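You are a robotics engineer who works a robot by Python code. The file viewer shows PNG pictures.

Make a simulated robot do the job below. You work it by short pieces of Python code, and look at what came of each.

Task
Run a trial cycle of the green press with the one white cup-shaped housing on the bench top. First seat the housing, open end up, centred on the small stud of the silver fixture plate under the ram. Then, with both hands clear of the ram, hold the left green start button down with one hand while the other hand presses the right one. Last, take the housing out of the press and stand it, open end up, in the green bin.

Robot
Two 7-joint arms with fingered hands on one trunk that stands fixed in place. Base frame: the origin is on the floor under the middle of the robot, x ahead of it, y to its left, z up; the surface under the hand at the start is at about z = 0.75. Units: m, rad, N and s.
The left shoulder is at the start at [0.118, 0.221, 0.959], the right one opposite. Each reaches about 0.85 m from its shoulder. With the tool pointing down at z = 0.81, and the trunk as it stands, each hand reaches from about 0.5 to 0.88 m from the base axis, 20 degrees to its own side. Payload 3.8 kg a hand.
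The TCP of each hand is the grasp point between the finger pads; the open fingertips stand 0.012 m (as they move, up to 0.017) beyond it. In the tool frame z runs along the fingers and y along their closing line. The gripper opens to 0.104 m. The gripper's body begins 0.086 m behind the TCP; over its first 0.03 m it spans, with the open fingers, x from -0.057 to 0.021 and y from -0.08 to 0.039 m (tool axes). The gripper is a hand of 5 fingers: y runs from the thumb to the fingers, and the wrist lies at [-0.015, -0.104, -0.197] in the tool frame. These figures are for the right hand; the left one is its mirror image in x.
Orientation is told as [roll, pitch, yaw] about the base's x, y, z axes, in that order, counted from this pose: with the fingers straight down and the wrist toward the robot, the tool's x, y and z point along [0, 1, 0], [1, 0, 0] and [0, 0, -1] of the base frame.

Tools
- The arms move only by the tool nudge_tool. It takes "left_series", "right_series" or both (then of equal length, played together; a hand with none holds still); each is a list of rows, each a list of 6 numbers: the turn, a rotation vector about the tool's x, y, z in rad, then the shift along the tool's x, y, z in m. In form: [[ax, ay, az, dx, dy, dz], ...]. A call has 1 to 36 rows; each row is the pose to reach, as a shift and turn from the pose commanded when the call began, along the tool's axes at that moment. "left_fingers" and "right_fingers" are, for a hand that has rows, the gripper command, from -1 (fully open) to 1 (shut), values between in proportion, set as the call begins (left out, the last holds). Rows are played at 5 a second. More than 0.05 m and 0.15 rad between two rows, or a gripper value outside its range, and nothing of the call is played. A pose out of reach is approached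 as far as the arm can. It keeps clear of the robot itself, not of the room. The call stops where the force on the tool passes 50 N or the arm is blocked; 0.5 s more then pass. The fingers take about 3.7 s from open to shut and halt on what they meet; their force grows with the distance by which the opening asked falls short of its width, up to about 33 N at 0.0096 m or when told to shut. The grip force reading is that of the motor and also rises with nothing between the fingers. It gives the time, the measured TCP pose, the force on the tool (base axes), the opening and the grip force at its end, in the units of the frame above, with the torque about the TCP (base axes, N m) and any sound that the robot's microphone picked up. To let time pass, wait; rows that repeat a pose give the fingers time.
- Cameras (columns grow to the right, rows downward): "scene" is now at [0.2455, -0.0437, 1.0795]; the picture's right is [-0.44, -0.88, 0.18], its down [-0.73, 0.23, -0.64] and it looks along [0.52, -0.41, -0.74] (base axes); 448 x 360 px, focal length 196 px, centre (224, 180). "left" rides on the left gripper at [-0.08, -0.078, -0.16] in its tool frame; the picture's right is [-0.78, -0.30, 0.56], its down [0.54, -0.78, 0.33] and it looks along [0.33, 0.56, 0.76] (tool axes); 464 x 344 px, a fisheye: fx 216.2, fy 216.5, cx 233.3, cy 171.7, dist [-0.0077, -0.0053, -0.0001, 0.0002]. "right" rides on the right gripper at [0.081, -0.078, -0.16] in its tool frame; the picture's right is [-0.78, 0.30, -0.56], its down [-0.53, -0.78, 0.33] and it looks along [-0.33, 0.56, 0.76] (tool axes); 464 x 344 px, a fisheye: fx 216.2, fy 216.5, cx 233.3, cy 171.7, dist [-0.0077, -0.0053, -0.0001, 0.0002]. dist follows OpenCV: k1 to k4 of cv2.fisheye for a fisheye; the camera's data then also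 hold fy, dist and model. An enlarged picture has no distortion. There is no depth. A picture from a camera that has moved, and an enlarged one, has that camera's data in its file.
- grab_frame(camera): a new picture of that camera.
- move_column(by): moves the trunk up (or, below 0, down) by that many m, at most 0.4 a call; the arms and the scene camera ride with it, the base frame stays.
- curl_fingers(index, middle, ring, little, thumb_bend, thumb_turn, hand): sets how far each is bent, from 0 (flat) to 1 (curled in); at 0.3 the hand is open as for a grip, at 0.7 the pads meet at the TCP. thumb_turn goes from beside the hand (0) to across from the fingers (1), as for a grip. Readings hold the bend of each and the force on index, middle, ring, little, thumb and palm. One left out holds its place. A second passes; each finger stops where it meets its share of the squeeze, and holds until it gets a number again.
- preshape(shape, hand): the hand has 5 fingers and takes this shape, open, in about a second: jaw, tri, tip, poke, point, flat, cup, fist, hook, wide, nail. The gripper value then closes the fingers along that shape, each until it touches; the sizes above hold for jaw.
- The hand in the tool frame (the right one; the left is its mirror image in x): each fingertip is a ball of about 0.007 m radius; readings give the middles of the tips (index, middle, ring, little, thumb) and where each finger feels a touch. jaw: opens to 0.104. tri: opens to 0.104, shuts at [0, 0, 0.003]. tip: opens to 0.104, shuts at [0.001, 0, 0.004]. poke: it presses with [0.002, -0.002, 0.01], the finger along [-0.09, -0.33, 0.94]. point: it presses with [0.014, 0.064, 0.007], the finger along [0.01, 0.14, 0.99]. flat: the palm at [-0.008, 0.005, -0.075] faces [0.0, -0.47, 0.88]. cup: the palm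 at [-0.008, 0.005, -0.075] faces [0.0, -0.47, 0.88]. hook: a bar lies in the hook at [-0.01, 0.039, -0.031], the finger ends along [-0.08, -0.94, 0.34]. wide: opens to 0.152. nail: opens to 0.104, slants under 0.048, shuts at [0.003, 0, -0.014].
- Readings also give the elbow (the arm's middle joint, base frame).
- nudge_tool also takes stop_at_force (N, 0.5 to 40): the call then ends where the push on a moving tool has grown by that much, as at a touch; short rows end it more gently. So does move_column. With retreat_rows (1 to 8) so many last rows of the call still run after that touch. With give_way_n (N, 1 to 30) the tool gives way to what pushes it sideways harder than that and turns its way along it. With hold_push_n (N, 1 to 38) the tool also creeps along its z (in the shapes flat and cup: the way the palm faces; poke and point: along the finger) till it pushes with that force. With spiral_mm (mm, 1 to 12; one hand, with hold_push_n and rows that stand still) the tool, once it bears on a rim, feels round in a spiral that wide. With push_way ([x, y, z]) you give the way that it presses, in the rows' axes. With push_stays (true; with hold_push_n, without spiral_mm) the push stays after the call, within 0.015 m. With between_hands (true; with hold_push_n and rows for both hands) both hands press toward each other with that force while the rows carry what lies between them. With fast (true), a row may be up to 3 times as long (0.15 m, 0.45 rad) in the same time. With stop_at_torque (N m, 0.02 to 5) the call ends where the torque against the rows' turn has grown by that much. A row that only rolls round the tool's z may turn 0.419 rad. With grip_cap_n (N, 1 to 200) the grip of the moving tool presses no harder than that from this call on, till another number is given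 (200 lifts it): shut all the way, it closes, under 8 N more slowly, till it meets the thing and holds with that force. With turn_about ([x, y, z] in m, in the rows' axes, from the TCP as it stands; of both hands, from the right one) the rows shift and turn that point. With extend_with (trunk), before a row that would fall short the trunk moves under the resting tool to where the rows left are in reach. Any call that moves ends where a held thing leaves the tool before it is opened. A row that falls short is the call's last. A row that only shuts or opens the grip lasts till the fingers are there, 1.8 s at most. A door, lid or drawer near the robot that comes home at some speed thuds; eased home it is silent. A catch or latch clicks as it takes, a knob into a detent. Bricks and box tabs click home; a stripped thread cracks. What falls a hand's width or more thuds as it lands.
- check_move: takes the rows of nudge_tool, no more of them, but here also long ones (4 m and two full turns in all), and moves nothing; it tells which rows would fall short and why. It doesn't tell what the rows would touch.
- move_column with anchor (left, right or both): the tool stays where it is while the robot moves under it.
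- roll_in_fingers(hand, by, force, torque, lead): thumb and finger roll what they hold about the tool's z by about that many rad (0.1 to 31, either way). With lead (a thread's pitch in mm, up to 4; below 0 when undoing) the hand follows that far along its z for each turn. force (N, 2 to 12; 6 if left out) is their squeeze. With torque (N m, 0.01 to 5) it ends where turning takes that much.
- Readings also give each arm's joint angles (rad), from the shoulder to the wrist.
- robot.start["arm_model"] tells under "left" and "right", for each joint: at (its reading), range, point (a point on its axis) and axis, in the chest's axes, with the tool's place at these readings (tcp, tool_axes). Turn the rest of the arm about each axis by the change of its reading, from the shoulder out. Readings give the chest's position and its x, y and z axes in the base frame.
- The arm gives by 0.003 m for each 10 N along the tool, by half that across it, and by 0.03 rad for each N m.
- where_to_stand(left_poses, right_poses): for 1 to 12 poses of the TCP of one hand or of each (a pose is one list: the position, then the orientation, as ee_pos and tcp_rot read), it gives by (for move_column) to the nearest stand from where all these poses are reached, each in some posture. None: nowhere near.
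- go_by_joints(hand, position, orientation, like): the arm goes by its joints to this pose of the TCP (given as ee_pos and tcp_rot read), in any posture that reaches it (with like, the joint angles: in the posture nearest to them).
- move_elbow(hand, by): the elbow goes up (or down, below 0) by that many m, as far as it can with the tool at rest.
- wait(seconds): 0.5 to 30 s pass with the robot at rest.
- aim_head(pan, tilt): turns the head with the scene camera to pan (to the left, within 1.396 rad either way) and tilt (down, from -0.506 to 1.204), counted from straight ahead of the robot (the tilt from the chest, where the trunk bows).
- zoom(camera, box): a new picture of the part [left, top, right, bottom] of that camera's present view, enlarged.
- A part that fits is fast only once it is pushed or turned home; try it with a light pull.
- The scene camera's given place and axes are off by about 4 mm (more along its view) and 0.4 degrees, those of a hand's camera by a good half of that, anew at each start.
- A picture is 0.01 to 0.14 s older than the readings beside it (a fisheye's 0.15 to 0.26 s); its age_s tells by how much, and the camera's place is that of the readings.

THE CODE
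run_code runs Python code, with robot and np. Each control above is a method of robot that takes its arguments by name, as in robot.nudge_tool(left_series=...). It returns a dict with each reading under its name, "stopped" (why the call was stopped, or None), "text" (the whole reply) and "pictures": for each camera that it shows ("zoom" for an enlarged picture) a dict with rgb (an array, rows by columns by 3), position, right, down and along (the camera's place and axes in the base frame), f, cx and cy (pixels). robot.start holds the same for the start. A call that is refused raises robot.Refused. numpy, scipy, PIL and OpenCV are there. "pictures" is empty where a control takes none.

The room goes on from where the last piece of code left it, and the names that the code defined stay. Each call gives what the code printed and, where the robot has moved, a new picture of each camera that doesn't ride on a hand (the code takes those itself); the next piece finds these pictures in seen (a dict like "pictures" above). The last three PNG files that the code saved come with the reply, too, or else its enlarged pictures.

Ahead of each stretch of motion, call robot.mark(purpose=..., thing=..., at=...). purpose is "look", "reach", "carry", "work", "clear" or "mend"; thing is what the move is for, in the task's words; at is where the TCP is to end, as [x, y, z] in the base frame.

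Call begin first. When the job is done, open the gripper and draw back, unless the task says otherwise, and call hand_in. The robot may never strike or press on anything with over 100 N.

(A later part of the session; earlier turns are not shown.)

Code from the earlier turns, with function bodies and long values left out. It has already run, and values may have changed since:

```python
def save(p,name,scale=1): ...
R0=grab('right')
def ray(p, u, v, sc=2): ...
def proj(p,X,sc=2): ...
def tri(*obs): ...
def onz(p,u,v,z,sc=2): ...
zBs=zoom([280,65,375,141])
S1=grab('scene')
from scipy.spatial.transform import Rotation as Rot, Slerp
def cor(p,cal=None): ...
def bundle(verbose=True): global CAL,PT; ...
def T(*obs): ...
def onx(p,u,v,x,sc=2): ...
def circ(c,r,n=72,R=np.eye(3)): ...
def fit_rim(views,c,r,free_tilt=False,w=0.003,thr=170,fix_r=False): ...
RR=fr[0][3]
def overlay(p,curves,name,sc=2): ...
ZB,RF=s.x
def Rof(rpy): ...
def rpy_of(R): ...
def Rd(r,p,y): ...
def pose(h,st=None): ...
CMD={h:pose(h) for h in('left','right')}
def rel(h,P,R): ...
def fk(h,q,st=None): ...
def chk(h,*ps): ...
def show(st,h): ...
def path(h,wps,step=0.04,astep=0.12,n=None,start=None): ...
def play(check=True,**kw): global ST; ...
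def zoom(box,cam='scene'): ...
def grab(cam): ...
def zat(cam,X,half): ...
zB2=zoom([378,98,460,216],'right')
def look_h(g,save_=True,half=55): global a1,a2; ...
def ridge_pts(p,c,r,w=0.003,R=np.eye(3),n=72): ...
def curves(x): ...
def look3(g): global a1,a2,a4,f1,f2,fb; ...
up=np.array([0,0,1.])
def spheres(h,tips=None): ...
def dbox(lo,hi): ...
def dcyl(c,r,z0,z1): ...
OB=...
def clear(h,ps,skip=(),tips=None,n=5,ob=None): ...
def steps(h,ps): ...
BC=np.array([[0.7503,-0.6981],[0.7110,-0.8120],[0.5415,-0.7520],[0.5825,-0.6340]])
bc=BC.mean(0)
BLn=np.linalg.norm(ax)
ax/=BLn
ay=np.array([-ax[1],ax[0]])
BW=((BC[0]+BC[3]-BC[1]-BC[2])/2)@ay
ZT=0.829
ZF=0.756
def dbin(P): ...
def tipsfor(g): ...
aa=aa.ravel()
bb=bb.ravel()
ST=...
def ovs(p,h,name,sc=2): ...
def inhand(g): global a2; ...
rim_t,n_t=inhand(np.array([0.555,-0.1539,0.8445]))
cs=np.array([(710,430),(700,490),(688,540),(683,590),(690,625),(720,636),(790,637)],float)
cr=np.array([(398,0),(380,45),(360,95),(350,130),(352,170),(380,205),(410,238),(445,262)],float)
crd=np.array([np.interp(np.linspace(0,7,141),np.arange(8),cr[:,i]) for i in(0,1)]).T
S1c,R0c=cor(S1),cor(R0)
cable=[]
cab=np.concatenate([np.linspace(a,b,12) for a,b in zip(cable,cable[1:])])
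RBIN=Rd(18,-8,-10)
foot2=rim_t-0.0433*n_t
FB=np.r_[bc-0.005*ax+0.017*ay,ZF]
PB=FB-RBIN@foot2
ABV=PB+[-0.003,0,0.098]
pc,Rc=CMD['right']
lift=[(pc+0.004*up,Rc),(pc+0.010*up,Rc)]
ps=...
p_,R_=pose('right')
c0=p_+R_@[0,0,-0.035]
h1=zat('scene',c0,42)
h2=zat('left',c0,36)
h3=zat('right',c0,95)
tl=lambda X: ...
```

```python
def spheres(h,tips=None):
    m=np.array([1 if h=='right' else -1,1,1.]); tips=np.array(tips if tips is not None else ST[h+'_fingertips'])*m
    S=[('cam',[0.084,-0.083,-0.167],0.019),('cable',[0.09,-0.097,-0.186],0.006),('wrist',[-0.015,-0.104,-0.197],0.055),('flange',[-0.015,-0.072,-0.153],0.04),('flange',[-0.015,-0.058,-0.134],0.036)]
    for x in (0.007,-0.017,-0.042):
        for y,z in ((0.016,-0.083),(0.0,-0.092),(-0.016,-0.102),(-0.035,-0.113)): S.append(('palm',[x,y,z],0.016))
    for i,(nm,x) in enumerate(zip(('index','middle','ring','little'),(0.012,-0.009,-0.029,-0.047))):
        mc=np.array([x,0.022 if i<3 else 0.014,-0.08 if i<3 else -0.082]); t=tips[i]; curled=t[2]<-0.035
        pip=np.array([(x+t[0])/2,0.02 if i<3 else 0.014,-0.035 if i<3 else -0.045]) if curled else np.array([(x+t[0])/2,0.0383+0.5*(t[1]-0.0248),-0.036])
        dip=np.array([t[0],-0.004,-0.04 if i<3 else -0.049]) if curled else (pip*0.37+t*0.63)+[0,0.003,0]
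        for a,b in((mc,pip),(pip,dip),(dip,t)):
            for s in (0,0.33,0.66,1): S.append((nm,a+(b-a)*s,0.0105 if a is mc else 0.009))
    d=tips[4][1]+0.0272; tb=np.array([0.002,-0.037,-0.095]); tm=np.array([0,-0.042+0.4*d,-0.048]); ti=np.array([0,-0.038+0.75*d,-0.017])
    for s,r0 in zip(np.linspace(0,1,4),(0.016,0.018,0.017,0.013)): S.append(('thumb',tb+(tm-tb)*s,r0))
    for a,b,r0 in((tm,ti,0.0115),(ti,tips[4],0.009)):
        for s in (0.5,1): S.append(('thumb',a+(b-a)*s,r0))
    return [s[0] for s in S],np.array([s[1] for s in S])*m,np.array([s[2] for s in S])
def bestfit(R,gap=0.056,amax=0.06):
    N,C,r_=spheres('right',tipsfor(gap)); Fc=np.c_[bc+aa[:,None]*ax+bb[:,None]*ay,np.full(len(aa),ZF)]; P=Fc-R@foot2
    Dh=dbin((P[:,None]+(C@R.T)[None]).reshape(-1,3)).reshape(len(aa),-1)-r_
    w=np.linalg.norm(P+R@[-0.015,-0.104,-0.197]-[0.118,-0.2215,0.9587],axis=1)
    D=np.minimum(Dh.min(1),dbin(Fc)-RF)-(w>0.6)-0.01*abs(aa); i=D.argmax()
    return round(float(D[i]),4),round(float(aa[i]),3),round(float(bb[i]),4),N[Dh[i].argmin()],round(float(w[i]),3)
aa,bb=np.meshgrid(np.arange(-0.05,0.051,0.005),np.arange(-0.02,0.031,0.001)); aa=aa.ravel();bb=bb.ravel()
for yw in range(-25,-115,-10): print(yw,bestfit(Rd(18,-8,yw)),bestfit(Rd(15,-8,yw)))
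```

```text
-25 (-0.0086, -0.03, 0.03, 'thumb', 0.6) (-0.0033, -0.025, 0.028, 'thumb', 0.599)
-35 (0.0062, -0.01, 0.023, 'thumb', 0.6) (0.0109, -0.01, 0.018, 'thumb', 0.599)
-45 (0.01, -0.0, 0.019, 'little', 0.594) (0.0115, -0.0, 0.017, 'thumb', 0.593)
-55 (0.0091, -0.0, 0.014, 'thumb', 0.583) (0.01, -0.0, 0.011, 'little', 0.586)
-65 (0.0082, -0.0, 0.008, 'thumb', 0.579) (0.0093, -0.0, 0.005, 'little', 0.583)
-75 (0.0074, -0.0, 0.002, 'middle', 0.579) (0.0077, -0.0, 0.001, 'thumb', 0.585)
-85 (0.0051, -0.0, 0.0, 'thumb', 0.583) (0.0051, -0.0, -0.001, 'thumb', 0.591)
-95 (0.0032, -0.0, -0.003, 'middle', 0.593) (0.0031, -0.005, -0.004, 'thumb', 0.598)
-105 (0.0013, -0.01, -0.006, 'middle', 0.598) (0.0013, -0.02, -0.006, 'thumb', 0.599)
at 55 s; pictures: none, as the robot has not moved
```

```python
OB['reg']=dbox([0.625,-0.58,1.02],[0.70,-0.515,1.5])
RBIN=Rd(17.5,-8,-46)
FB=np.r_[bc-0.006*ax+0.018*ay,ZF]; PB=FB-RBIN@foot2; print(PB)
ABV=PB+[-0.003,0.001,0.096]
pc,Rc=CMD['right']
lift=[(pc+0.004*up,Rc),(pc+0.010*up,Rc),(pc+[-0.0003,-0.001,0.016],Rc)]
ps=lift+path('right',[(pc+[-0.005,-0.015,0.027],Rc),([0.520,-0.25,0.868],Rc),([0.505,-0.45,0.885],Rd(18,-8,-25)),([0.53,-0.64,0.895],Rd(18,-8,-40)),(ABV,RBIN)],start=lift[-1],step=0.04)
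cl=clear('right',ps,skip=('housing',),n=10); print(cl,steps('right',ps))
robot.mark(purpose='carry',thing='white cup-shaped housing',at=PB.tolist())
if cl[0][0]>0.006 and play(right=ps):
    p_,R_=pose('right')
    print(inhand(p_+R_@rim_t),rim_t,n_t)
    b1=zat('scene',np.r_[bc,0.83],50); save(b1,'b.png',2)
    b2=zat('right',np.r_[bc,0.81],115); save(b2,'c.png',2)
```

```text
[ 0.6463 -0.7052  0.7875]
[(0.0082, 'tip', 'palm', 2), (0.0172, 'collar', 'palm', 2), (0.0199, 'plate', 'thumb', 0), (0.0244, 'head', 'cam', 3), (0.0246, 'reg', 'cam', 20), (0.0251, 'boltR', 'middle', 0), (0.0294, 'base', 'thumb', 0), (0.0295, 'screw', 'palm', 3), (0.0318, 'ram', 'palm', 3), (0.0321, 'boltL', 'thumb', 0)] [0.038  0.0515]
right rows 21 err [ 0.0009 -0.001   0.0016] [-0.002   0.0001  0.0037]
t 60.7 stopped None
  right_ee_pos [0.6442, -0.7052, 0.8851]
  right_tcp_rot [0.304, -0.141, -0.799]
  right_contact_force [0.4, 0.2, 0.3]
  right_torque [-0.02, 0.0, 0.01]
  right_finger_gap 0.0353
  right_gripper_force 12.2
  right_shape tri
  right_bend [0.56, 0.57, 1.0, 1.0, 0.55, 1.0]
  right_finger forces [5.1, 5.8, 0.0, 0.0, 10.4, 0.0]
  right_fingertips [[0.009, 0.0248, 0.0044], [-0.0079, 0.0244, 0.0037], [-0.0242, -0.0046, -0.0655], [-0.0379, -0.0055, -0.071], [0.0004, -0.0272, 0.0032]]
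  right_touch [[0.0078, 0.0204, 0.0031], [-0.0061, 0.0191, 0.0038], None, None, [0.0007, -0.0217, 0.0039]]
  right_joint angles [-0.717, 1.866, 1.253, 0.831, 1.58, -0.906, 0.421]
  right_elbow [0.2223, -0.4922, 0.9982]
  right joints allow a turn about the tool's z of [0.873, -0.524]
  chest position [0.0827, -0.0001, 0.97]
  chest axes [[0.9211, 0.0, -0.3894], [0.0, 1.0, 0.0001], [0.3894, -0.0001, 0.9211]]
(array([ 0.645 , -0.7041,  0.8957,  0.0207, -0.0045, -0.0022]), 72, np.float64(0.058625318127891735))
(array([ 0.0045,  0.0013, -0.0096]), array([ 0.298 ,  0.1358, -0.9448])) [ 0.004   0.0018 -0.011 ] [ 0.2983  0.1334 -0.9451]
at 64 s; pictures: scene, a.png, b.png, c.png
```

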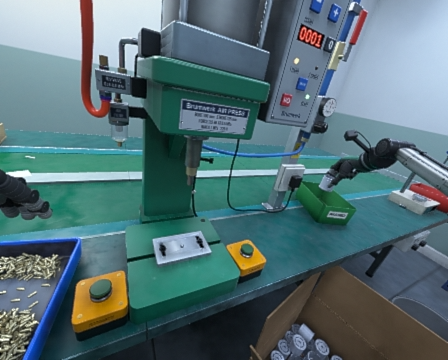

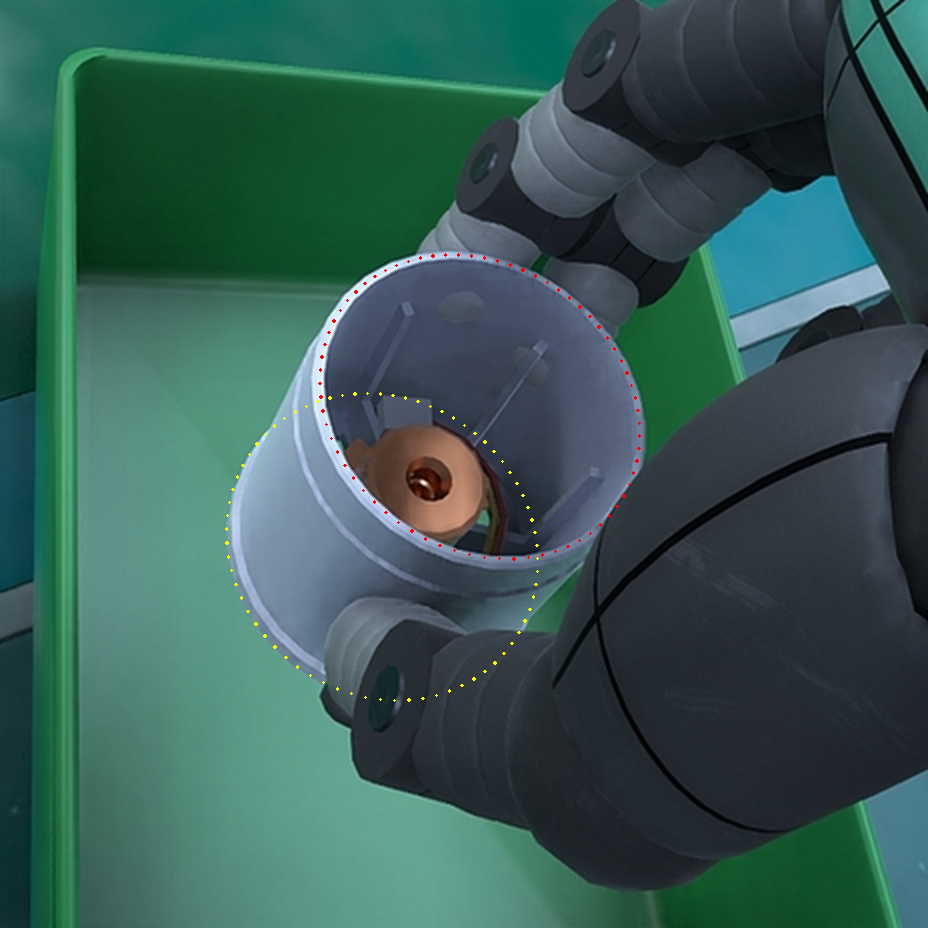

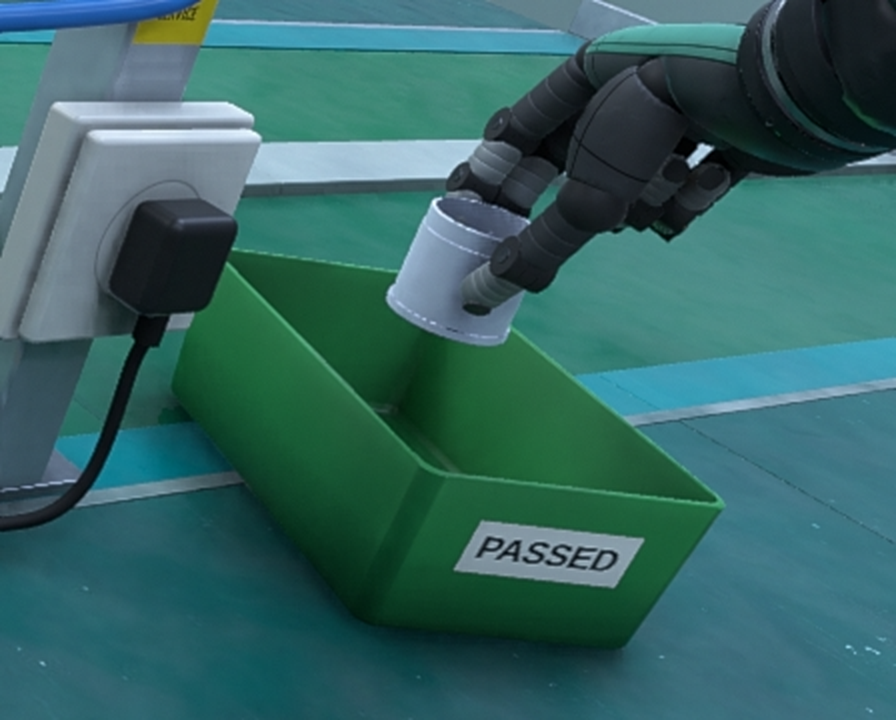

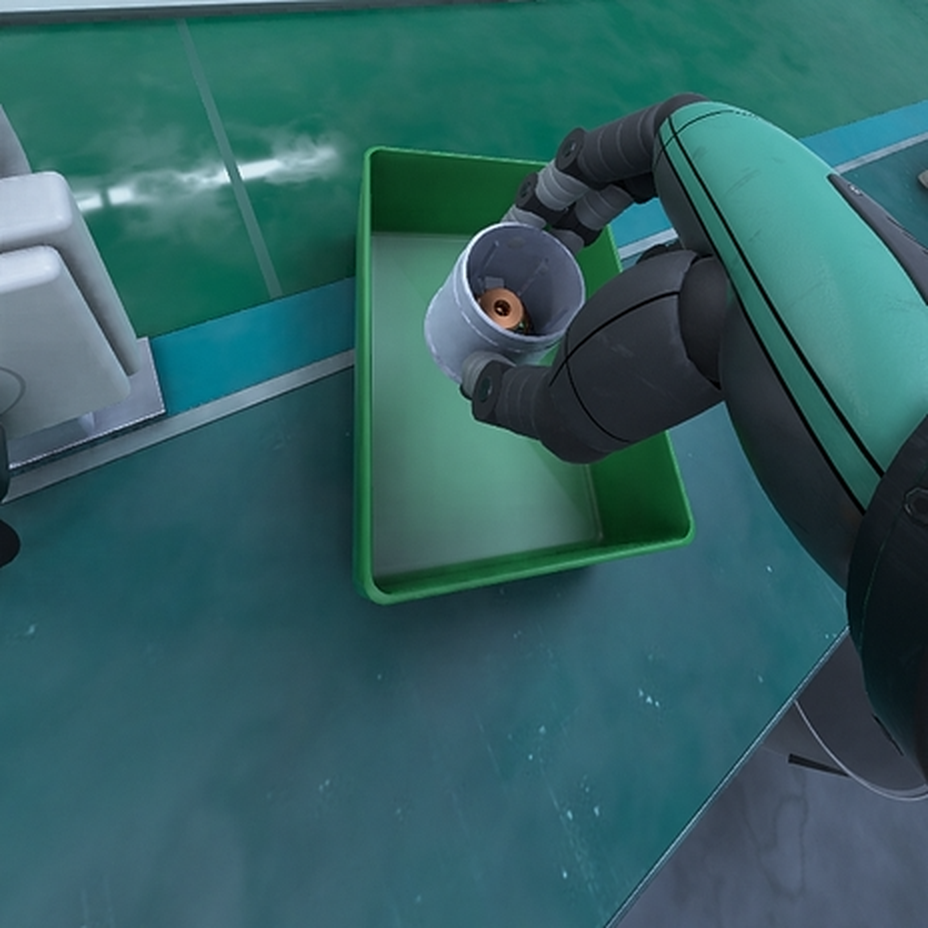

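```python
for nm,o in dict(FL=[(b1,433,472),(b2,371,597),(zB2,521,781)],FR=[(b1,722,503),(b2,692,538),(zB2,767,858)],BL=[(zBs,275,160),(b2,369,149),(zB2,511,643)],floorFR=[(b1,622,647),(b2,603,541),(zB2,626,892)],floorBR=[(b1,395,408),(zB2,590,739)]).items(): print(nm,*T(*o))
print(BC)
def binrim(z=ZT,inset=0):
    c=[np.r_[bc+sa*(BLn/2-inset)*ax+sb*(BW/2-inset)*ay,z] for sa,sb in((1,1),(1,-1),(-1,-1),(-1,1),(1,1))]
    return np.concatenate([np.linspace(a,b,30) for a,b in zip(c,c[1:])])
overlay(b2,[(binrim(),'red'),(binrim(ZF,0.009),'yellow')],'a.png')
overlay(b1,[(binrim(),'red'),(binrim(ZF,0.009),'yellow')],'b.png')
ovs(b1,'right','c.png')
```

```text
FL [ 0.5876 -0.6398  0.8237] [0.0012 0.0004 0.0008]
FR [ 0.5441 -0.7552  0.8251] [0.0007 0.0006 0.0005]
BL [ 0.7563 -0.7034  0.8281] [0.0015 0.002  0.0012]
floorFR [ 0.5513 -0.7567  0.7506] [0.0013 0.0013 0.0011]
floorBR [ 0.7085 -0.8075  0.7616] [0.0013 0.0013]
[[ 0.7503 -0.6981]
 [ 0.711  -0.812 ]
 [ 0.5415 -0.752 ]
 [ 0.5825 -0.634 ]]
at 64 s; pictures: a.png, b.png, c.png
```

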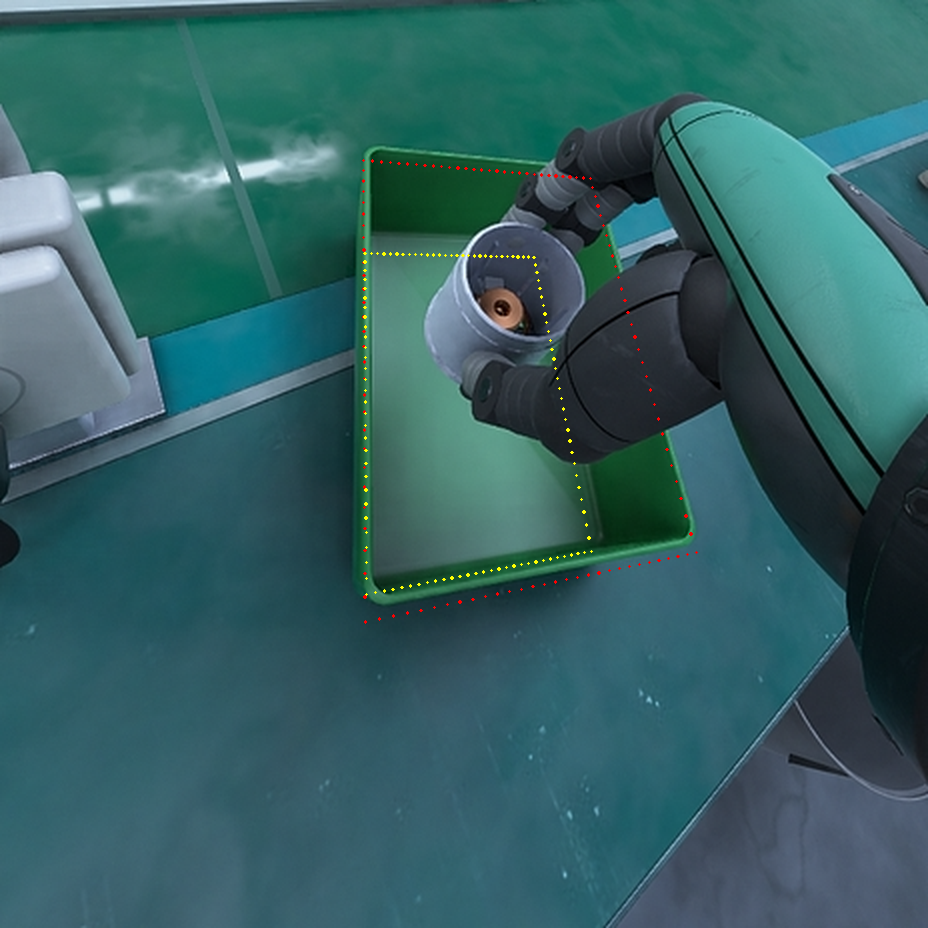

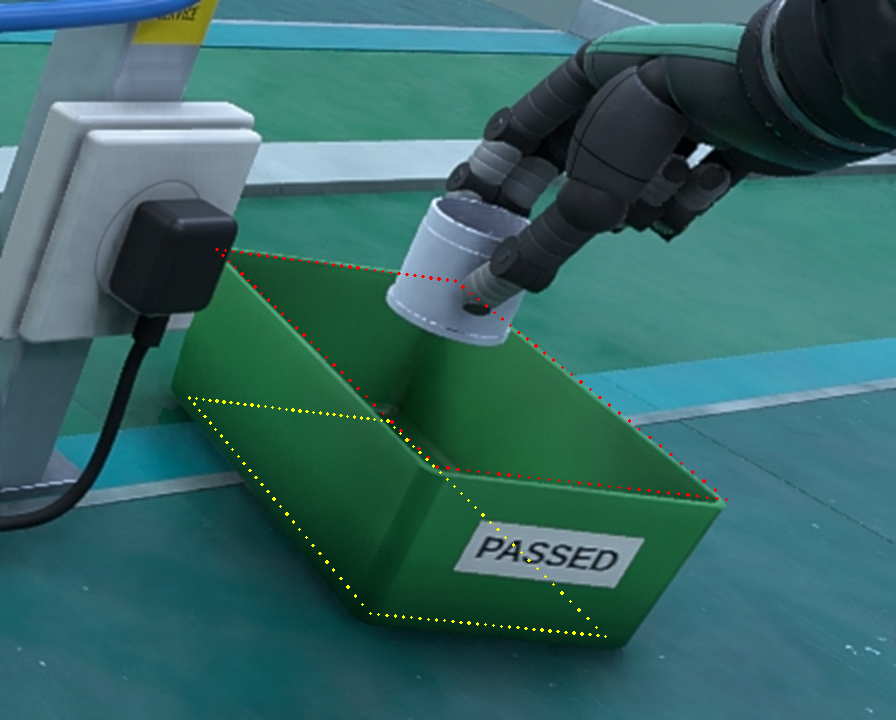

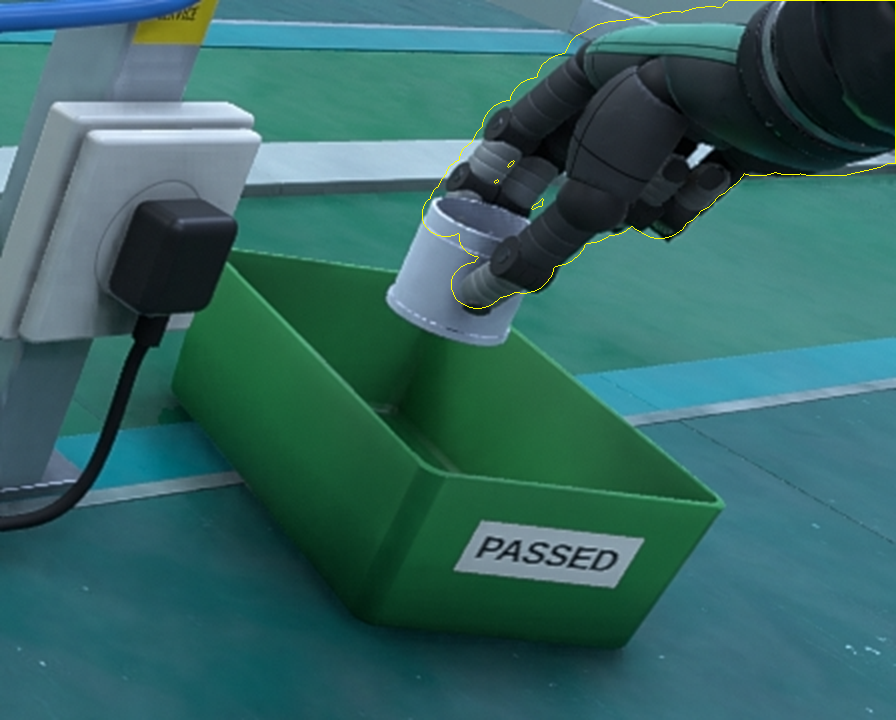

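```python
bc=bc+0.005*ax-0.001*ay; ZT=0.827
RB2=Rot.from_rotvec([-0.003,-0.016,0]).as_matrix()@RBIN
foot2=np.array([0.0045,0.0013,-0.0096])-0.0433*n_t
PB=np.r_[bc-0.009*ax+0.018*ay,0.757]-RB2@foot2; print(PB)
ps=path('right',[(PB+0.022*up,RB2)],step=0.02)
ps2=[(PB+z*up,RB2) for z in (0.017,0.012,0.008,0.005,0.003,0.001,-0.001,-0.003,-0.005,-0.007,-0.009)]
cl=clear('right',ps+ps2[:7],skip=('housing',),n=4); print(cl)
robot.mark(purpose='carry',thing='white cup-shaped housing',at=PB.tolist())
if cl[0][0]>0.005 and play(right=ps) and np.linalg.norm(ST['right_contact_force'])<2.5:
    play(right=ps2,stop_at_force=3)
p_,R_=pose('right')
print(inhand(p_+R_@rim_t))
b1=zat('scene',np.r_[bc,0.83],50); save(b1,'b.png',2)
b2=grab('right'); save(b2,'c.png',2)
```

```text
[ 0.6469 -0.7075  0.7897]
[(0.0091, 'bin', 'little', 12), (0.0227, 'bench', 'thumb', 12), (0.0247, 'reg', 'cam', 0), (0.0427, 'plug', 'cam', 12)]
right rows 6 err [0.0002 0.0007 0.001 ] [-0.0028  0.0013  0.0038]
t 65.8 stopped None
  right_ee_pos [0.6471, -0.7068, 0.8127]
  right_tcp_rot [0.312, -0.154, -0.8]
  right_contact_force [-0.5, -0.1, 0.5]
  right_torque [0.02, 0.01, 0.01]
  right_finger_gap 0.0353
  right_gripper_force 12.0
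  right_shape tri
  right_bend [0.56, 0.57, 1.0, 1.0, 0.55, 1.0]
  right_finger forces [6.0, 5.4, 0.0, 0.0, 11.2, 0.0]
  right_fingertips [[0.009, 0.0248, 0.0044], [-0.0095, 0.0236, 0.0038], [-0.0242, -0.0046, -0.0655], [-0.0379, -0.0055, -0.071], [0.0004, -0.0272, 0.0032]]
  right_touch [[0.008, 0.0198, 0.0029], [-0.007, 0.0183, 0.0049], None, None, [0.0005, -0.0214, 0.0042]]
  right_joint angles [-0.85, 1.827, 1.189, 0.881, 1.655, -0.716, 0.449]
  right_elbow [0.2186, -0.5004, 0.9749]
  right joints allow a turn about the tool's z of [0.873, -0.524]
  chest position [0.0828, -0.0001, 0.97]
  chest axes [[0.921, 0.0, -0.3895], [0.0, 1.0, 0.0001], [0.3895, -0.0001, 0.921]]
right rows 11 err [ 0.0001 -0.0001  0.0047] [0.     0.0027 0.0019]
t 69.2 stopped stopped in row 11 (right hand): the force on the tool changed by as much as was asked; the commanded pose now lies on the row's line, as far along as the tool got
  right_ee_pos [0.647, -0.7076, 0.7854]
  right_tcp_rot [0.313, -0.151, -0.802]
  right_contact_force [0.1, -0.4, 0.7]
  right_torque [0.03, 0.01, -0.03]
  right_finger_gap 0.0352
  right_gripper_force 11.9
  right_shape tri
  right_bend [0.56, 0.57, 1.0, 1.0, 0.55, 1.0]
  right_finger forces [6.0, 5.8, 0.0, 0.1, 11.6, 0.0]
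  right_fingertips [[0.009, 0.0248, 0.0044], [-0.0084, 0.0237, 0.004], [-0.0242, -0.0046, -0.0655], [-0.0379, -0.0055, -0.071], [0.0004, -0.0272, 0.0032]]
  right_touch [[0.0085, 0.021, 0.0024], [-0.0068, 0.018, 0.0046], None, None, [0.0001, -0.0219, 0.0039]]
  right_joint angles [-0.867, 1.838, 1.087, 0.878, 1.733, -0.63, 0.442]
  right_elbow [0.2223, -0.4947, 0.9751]
  right joints allow a turn about the tool's z of [0.873, -0.524]
  chest position [0.083, 0.0006, 0.9714]
  chest axes [[0.9224, 0.0, -0.3862], [0.0, 1.0, -0.0001], [0.3862, 0.0001, 0.9224]]
  stopped in row 11 (right hand) the force on the tool changed by as much as was asked; the commanded pose now lies on the row's line, as far along as the tool got
(array([ 0.6494, -0.7083,  0.7965,  0.0207, -0.001 , -0.0139]), 71, np.float64(0.05381552555939855))
(array([ 0.0045,  0.0038, -0.0097]), array([ 0.296 ,  0.1402, -0.9449]))
at 72 s; pictures: scene, a.png, b.png, c.png
```

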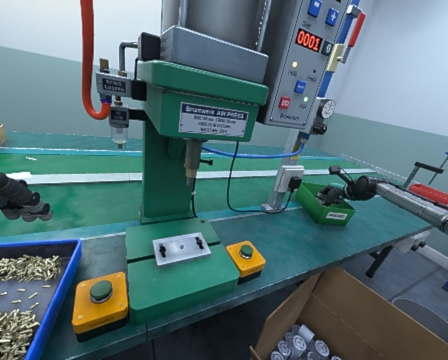

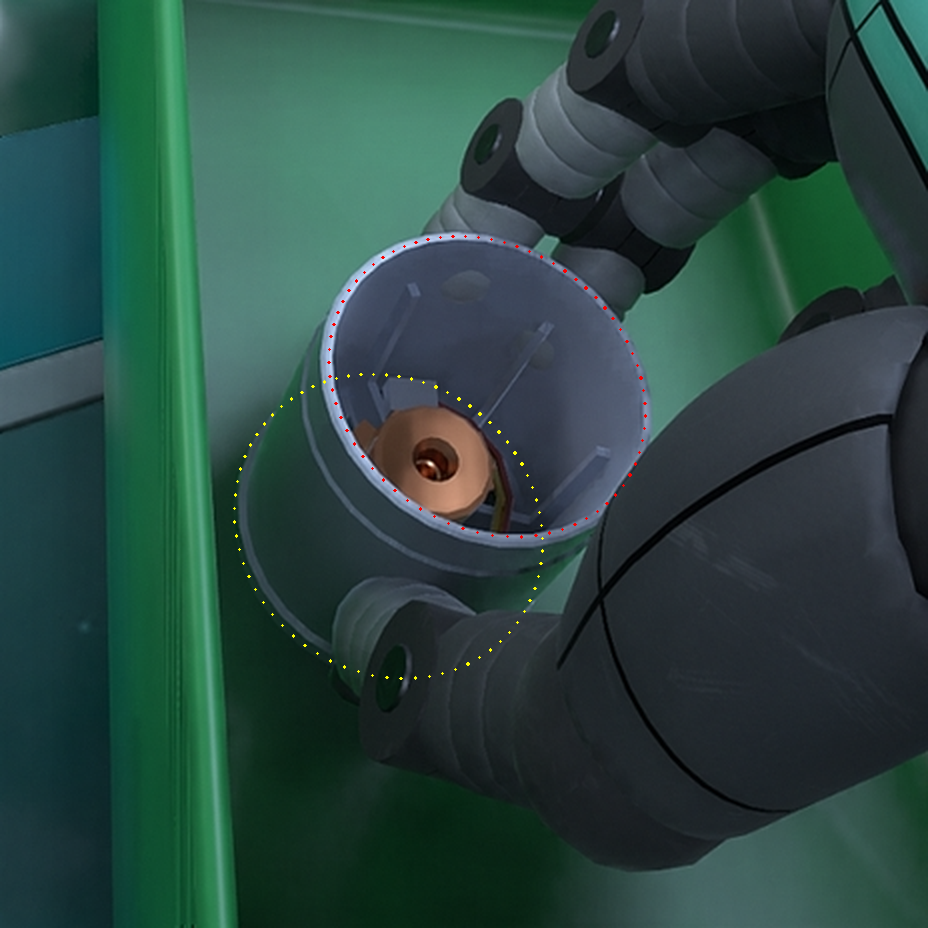

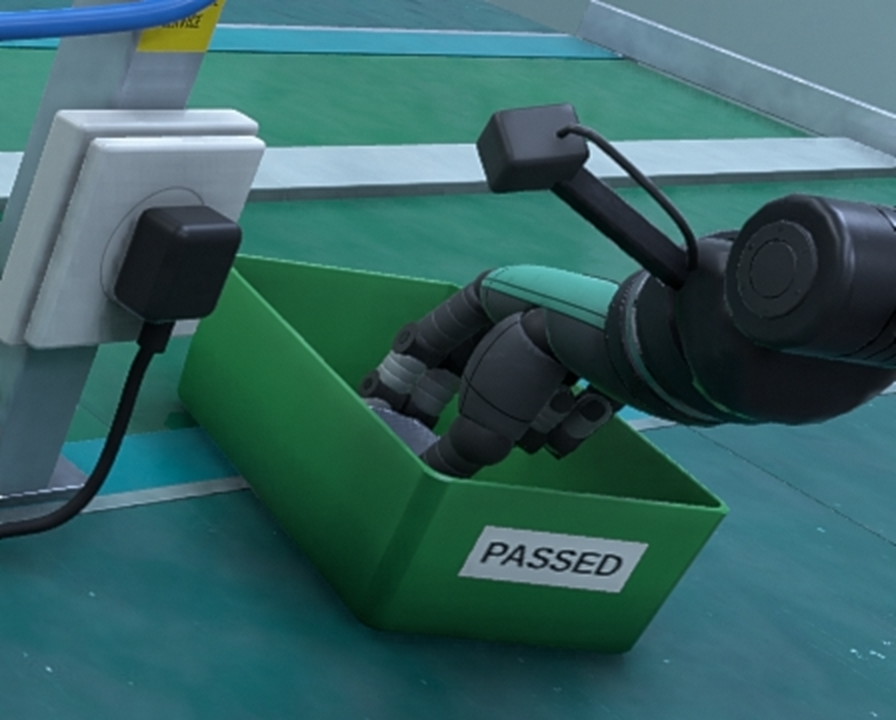

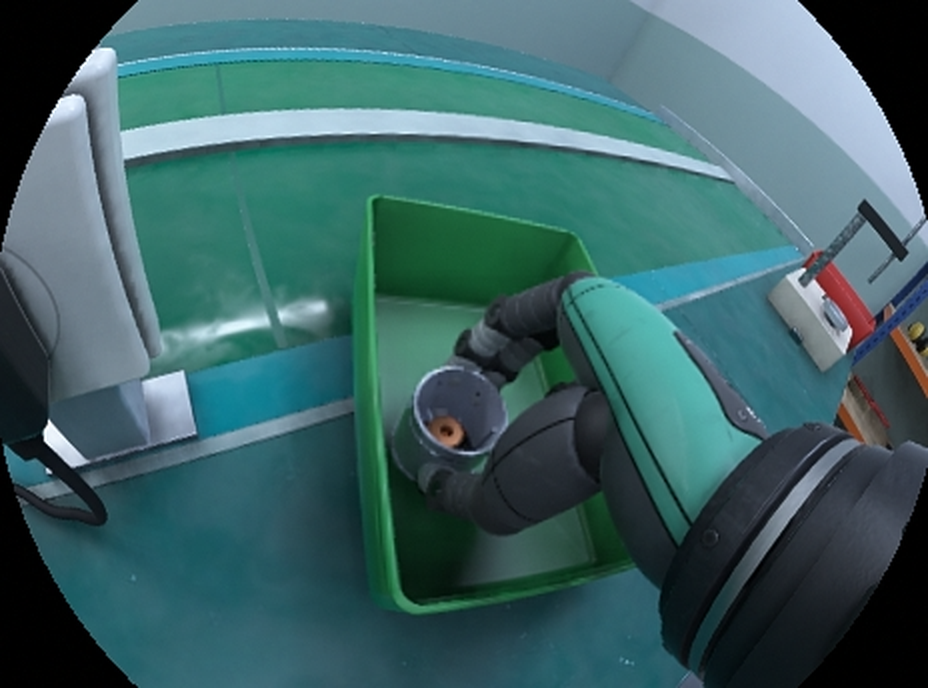

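```python
pc,Rc=CMD['right']
END=np.array([0.585,-0.685,0.93])
robot.mark(purpose='clear',thing='white cup-shaped housing',at=END.tolist())
play(right=[(pc,Rc)],right_fingers=-0.15)
p_,R_=pose('right'); tips=p_+np.array(ST['right_fingertips'])@R_.T
rt,nt=inhand(np.array([0.6494,-0.7083,0.7965])); c=p_+R_@rt
print(np.linalg.norm(tips[:,:2]-c[:2],axis=1)-0.022-0.007)
ps=path('right',[(pc+0.07*up,Rc),(pc+[-0.005,0,0.125],Rc),(END,Rc)],step=0.03)
for q in ps: print(q[0])
print(clear('right',ps,skip=('housing',),n=4))
```

```text
right rows 1 err [ 0.0008  0.0007 -0.0026] [-0.0014 -0.0014  0.001 ]
t 74.0 stopped None
  right_ee_pos [0.6478, -0.7069, 0.7828]
  right_tcp_rot [0.313, -0.153, -0.801]
  right_contact_force [0.4, -0.7, 0.8]
  right_mean force [0.06, -0.19, 0.4]
  right_torque [-0.02, -0.03, -0.01]
  right_finger_gap 0.0595
  right_gripper_force 0.0
  right_shape tri
  right_bend [0.47, 0.47, 0.96, 0.96, 0.47, 1.0]
  right_finger forces [0.0, 0.0, 0.0, 0.1, 0.0, 0.0]
  right_fingertips [[0.0089, 0.0371, 0.0043], [-0.009, 0.0377, 0.0038], [-0.0257, -0.0078, -0.0575], [-0.036, -0.0075, -0.0625], [-0.0006, -0.038, 0.0029]]
  right_joint angles [-0.867, 1.838, 1.087, 0.878, 1.733, -0.628, 0.443]
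  right_elbow [0.2223, -0.4947, 0.9751]
  right joints allow a turn about the tool's z of [0.873, -0.524]
  chest position [0.0832, 0.0004, 0.9714]
  chest axes [[0.9223, 0.0, -0.3864], [0.0, 1.0, 0.0001], [0.3864, -0.0001, 0.9223]]
(array([ 0.648 , -0.707 ,  0.7965,  0.0207,  0.0035, -0.0072]), 70, np.float64(0.04487110271539016))
[0.0089 0.0097 0.0158 0.0266 0.0083]
[ 0.647  -0.7076  0.7954]
[ 0.6469 -0.7076  0.8155]
[ 0.6464 -0.7076  0.8457]
[ 0.6451 -0.7076  0.8758]
[ 0.6346 -0.7043  0.9028]
[ 0.6111 -0.6953  0.9192]
[ 0.5938 -0.6885  0.9268]
[ 0.585 -0.685  0.93 ]
[(0.0118, 'bin', 'thumb', 0), (0.0262, 'reg', 'cam', 2), (0.0278, 'bench', 'thumb', 0), (0.0464, 'post', 'cam', 0)]
at 75 s; pictures: scene, a.png
```

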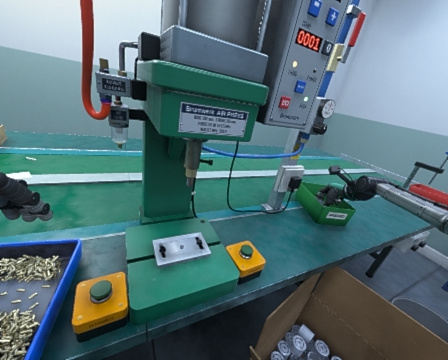

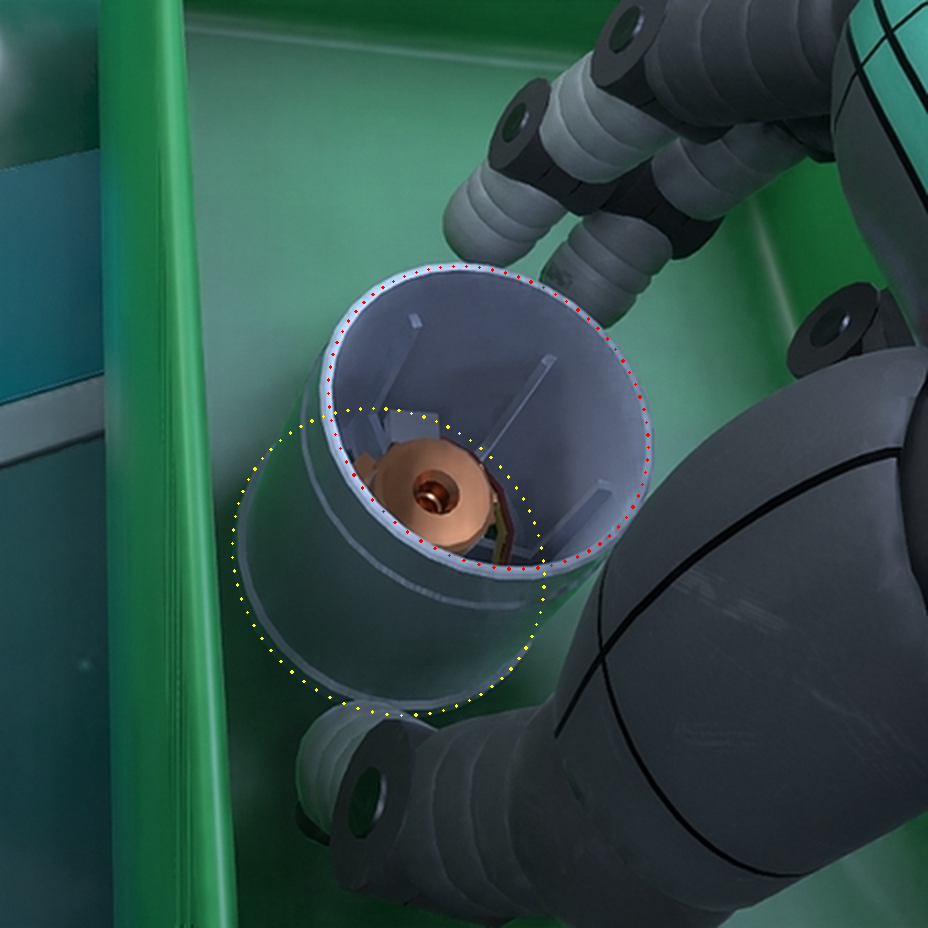

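```python
cl=clear('right',ps,skip=('housing',),tips=tipsfor(0.085),n=2); print(cl)
play(right=ps,right_fingers=-1 if cl[0][0]>0.005 else -0.15)
print(fit_rim([zat('right',c,40)],c,RR,True,fix_r=True,w=0.003))
save(zat('right',c,90),'a.png',2); SE=grab('scene'); save(SE,'b.png',3)
overlay(zat('scene',np.r_[bc,0.83],50),[(binrim(ZT),'red'),(np.array([PT['labTR'],PT['labBR']]),'magenta')],'c.png')
```

```text
[(0.0074, 'bin', 'thumb', 0), (0.026, 'bench', 'thumb', 0)]
right rows 8 err [-0.0001 -0.0004 -0.0002] [-0.0036 -0.0021 -0.0002]
t 79.2 stopped None
  right_ee_pos [0.5849, -0.6854, 0.9298]
  right_tcp_rot [0.312, -0.155, -0.802]
  right_contact_force [0.2, -0.1, -0.9]
  right_torque [0.01, -0.01, -0.01]
  right_finger_gap 0.0983
  right_gripper_force 0.1
  right_shape tri
  right_bend [0.3, 0.3, 0.95, 0.96, 0.34, 0.98]
  right_finger forces [0.0, 0.0, 0.0, 0.0, 0.0, 0.1]
  right_fingertips [[0.01, 0.0583, 0.0032], [-0.0098, 0.06, 0.0041], [-0.025, -0.0069, -0.0553], [-0.036, -0.0075, -0.0625], [-0.0002, -0.0593, 0.0005]]
  right_joint angles [-0.372, 1.634, 1.141, 1.192, 1.365, -1.086, 0.548]
  right_elbow [0.1598, -0.5123, 0.9788]
  right joints allow a turn about the tool's z of [1.396, -1.047]
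  chest position [0.0831, 0.0004, 0.9714]
  chest axes [[0.9224, 0.0001, -0.3863], [-0.0001, 1.0, 0.0001], [0.3863, -0.0001, 0.9224]]
(array([ 0.6496, -0.7069,  0.7959,  0.0207,  0.0054, -0.0089]), 72, np.float64(0.0522838274380974))
at 83 s; pictures: scene, a.png, b.png, c.png
```

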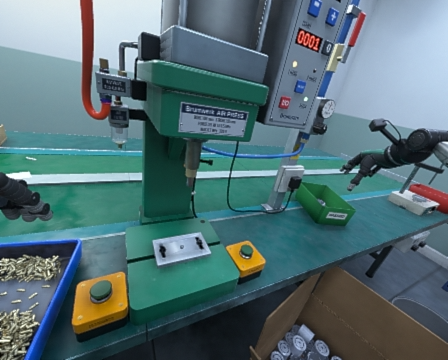

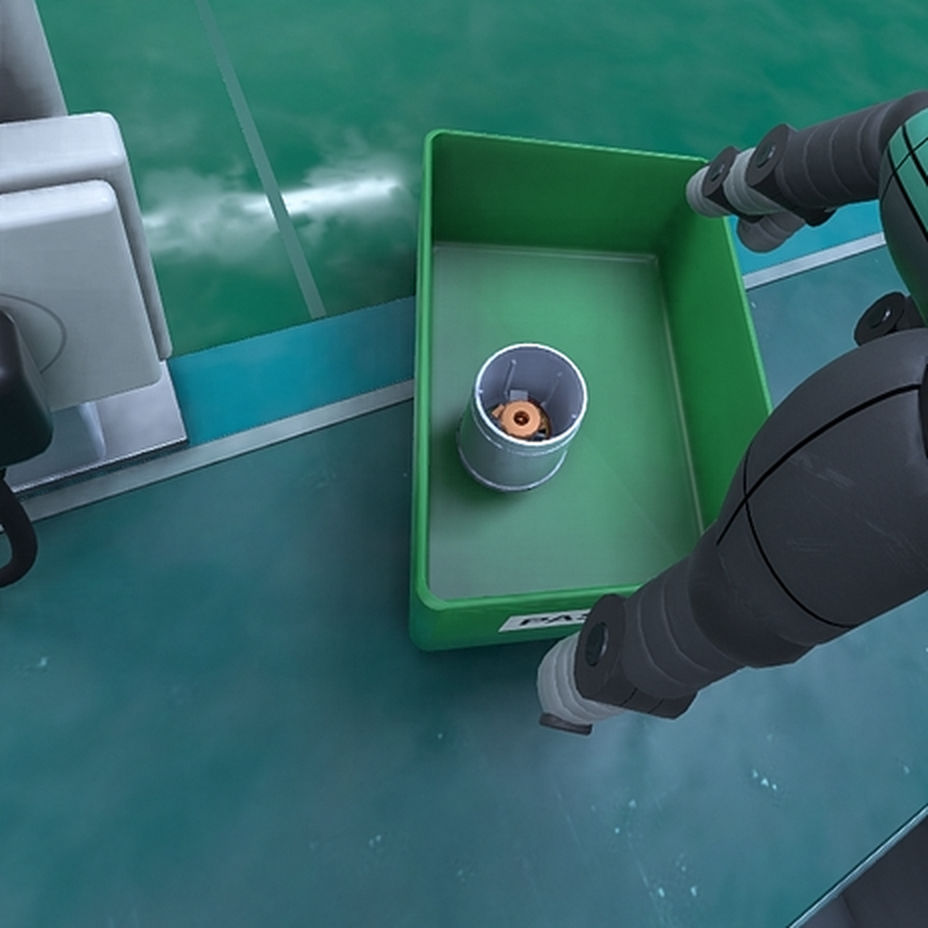

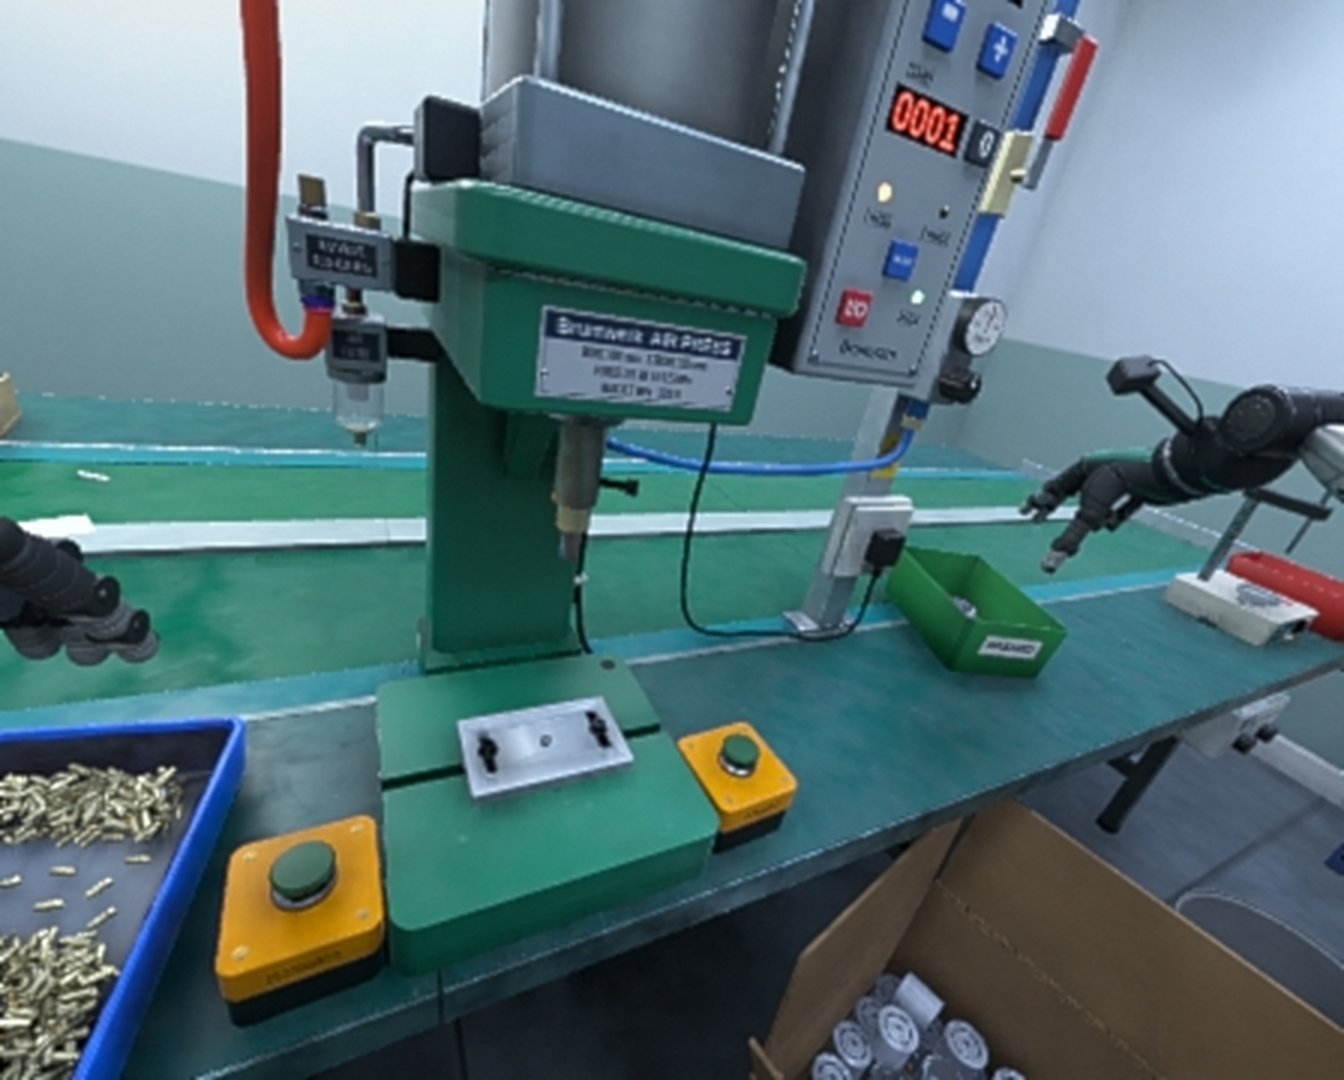

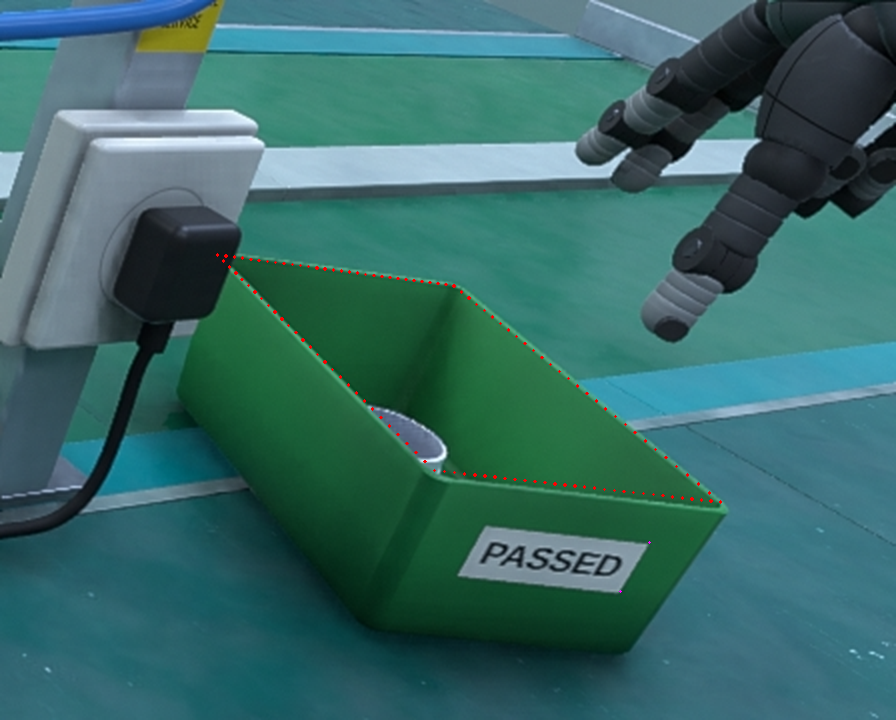

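Request:
hand_in()

```text
Handed in.
```

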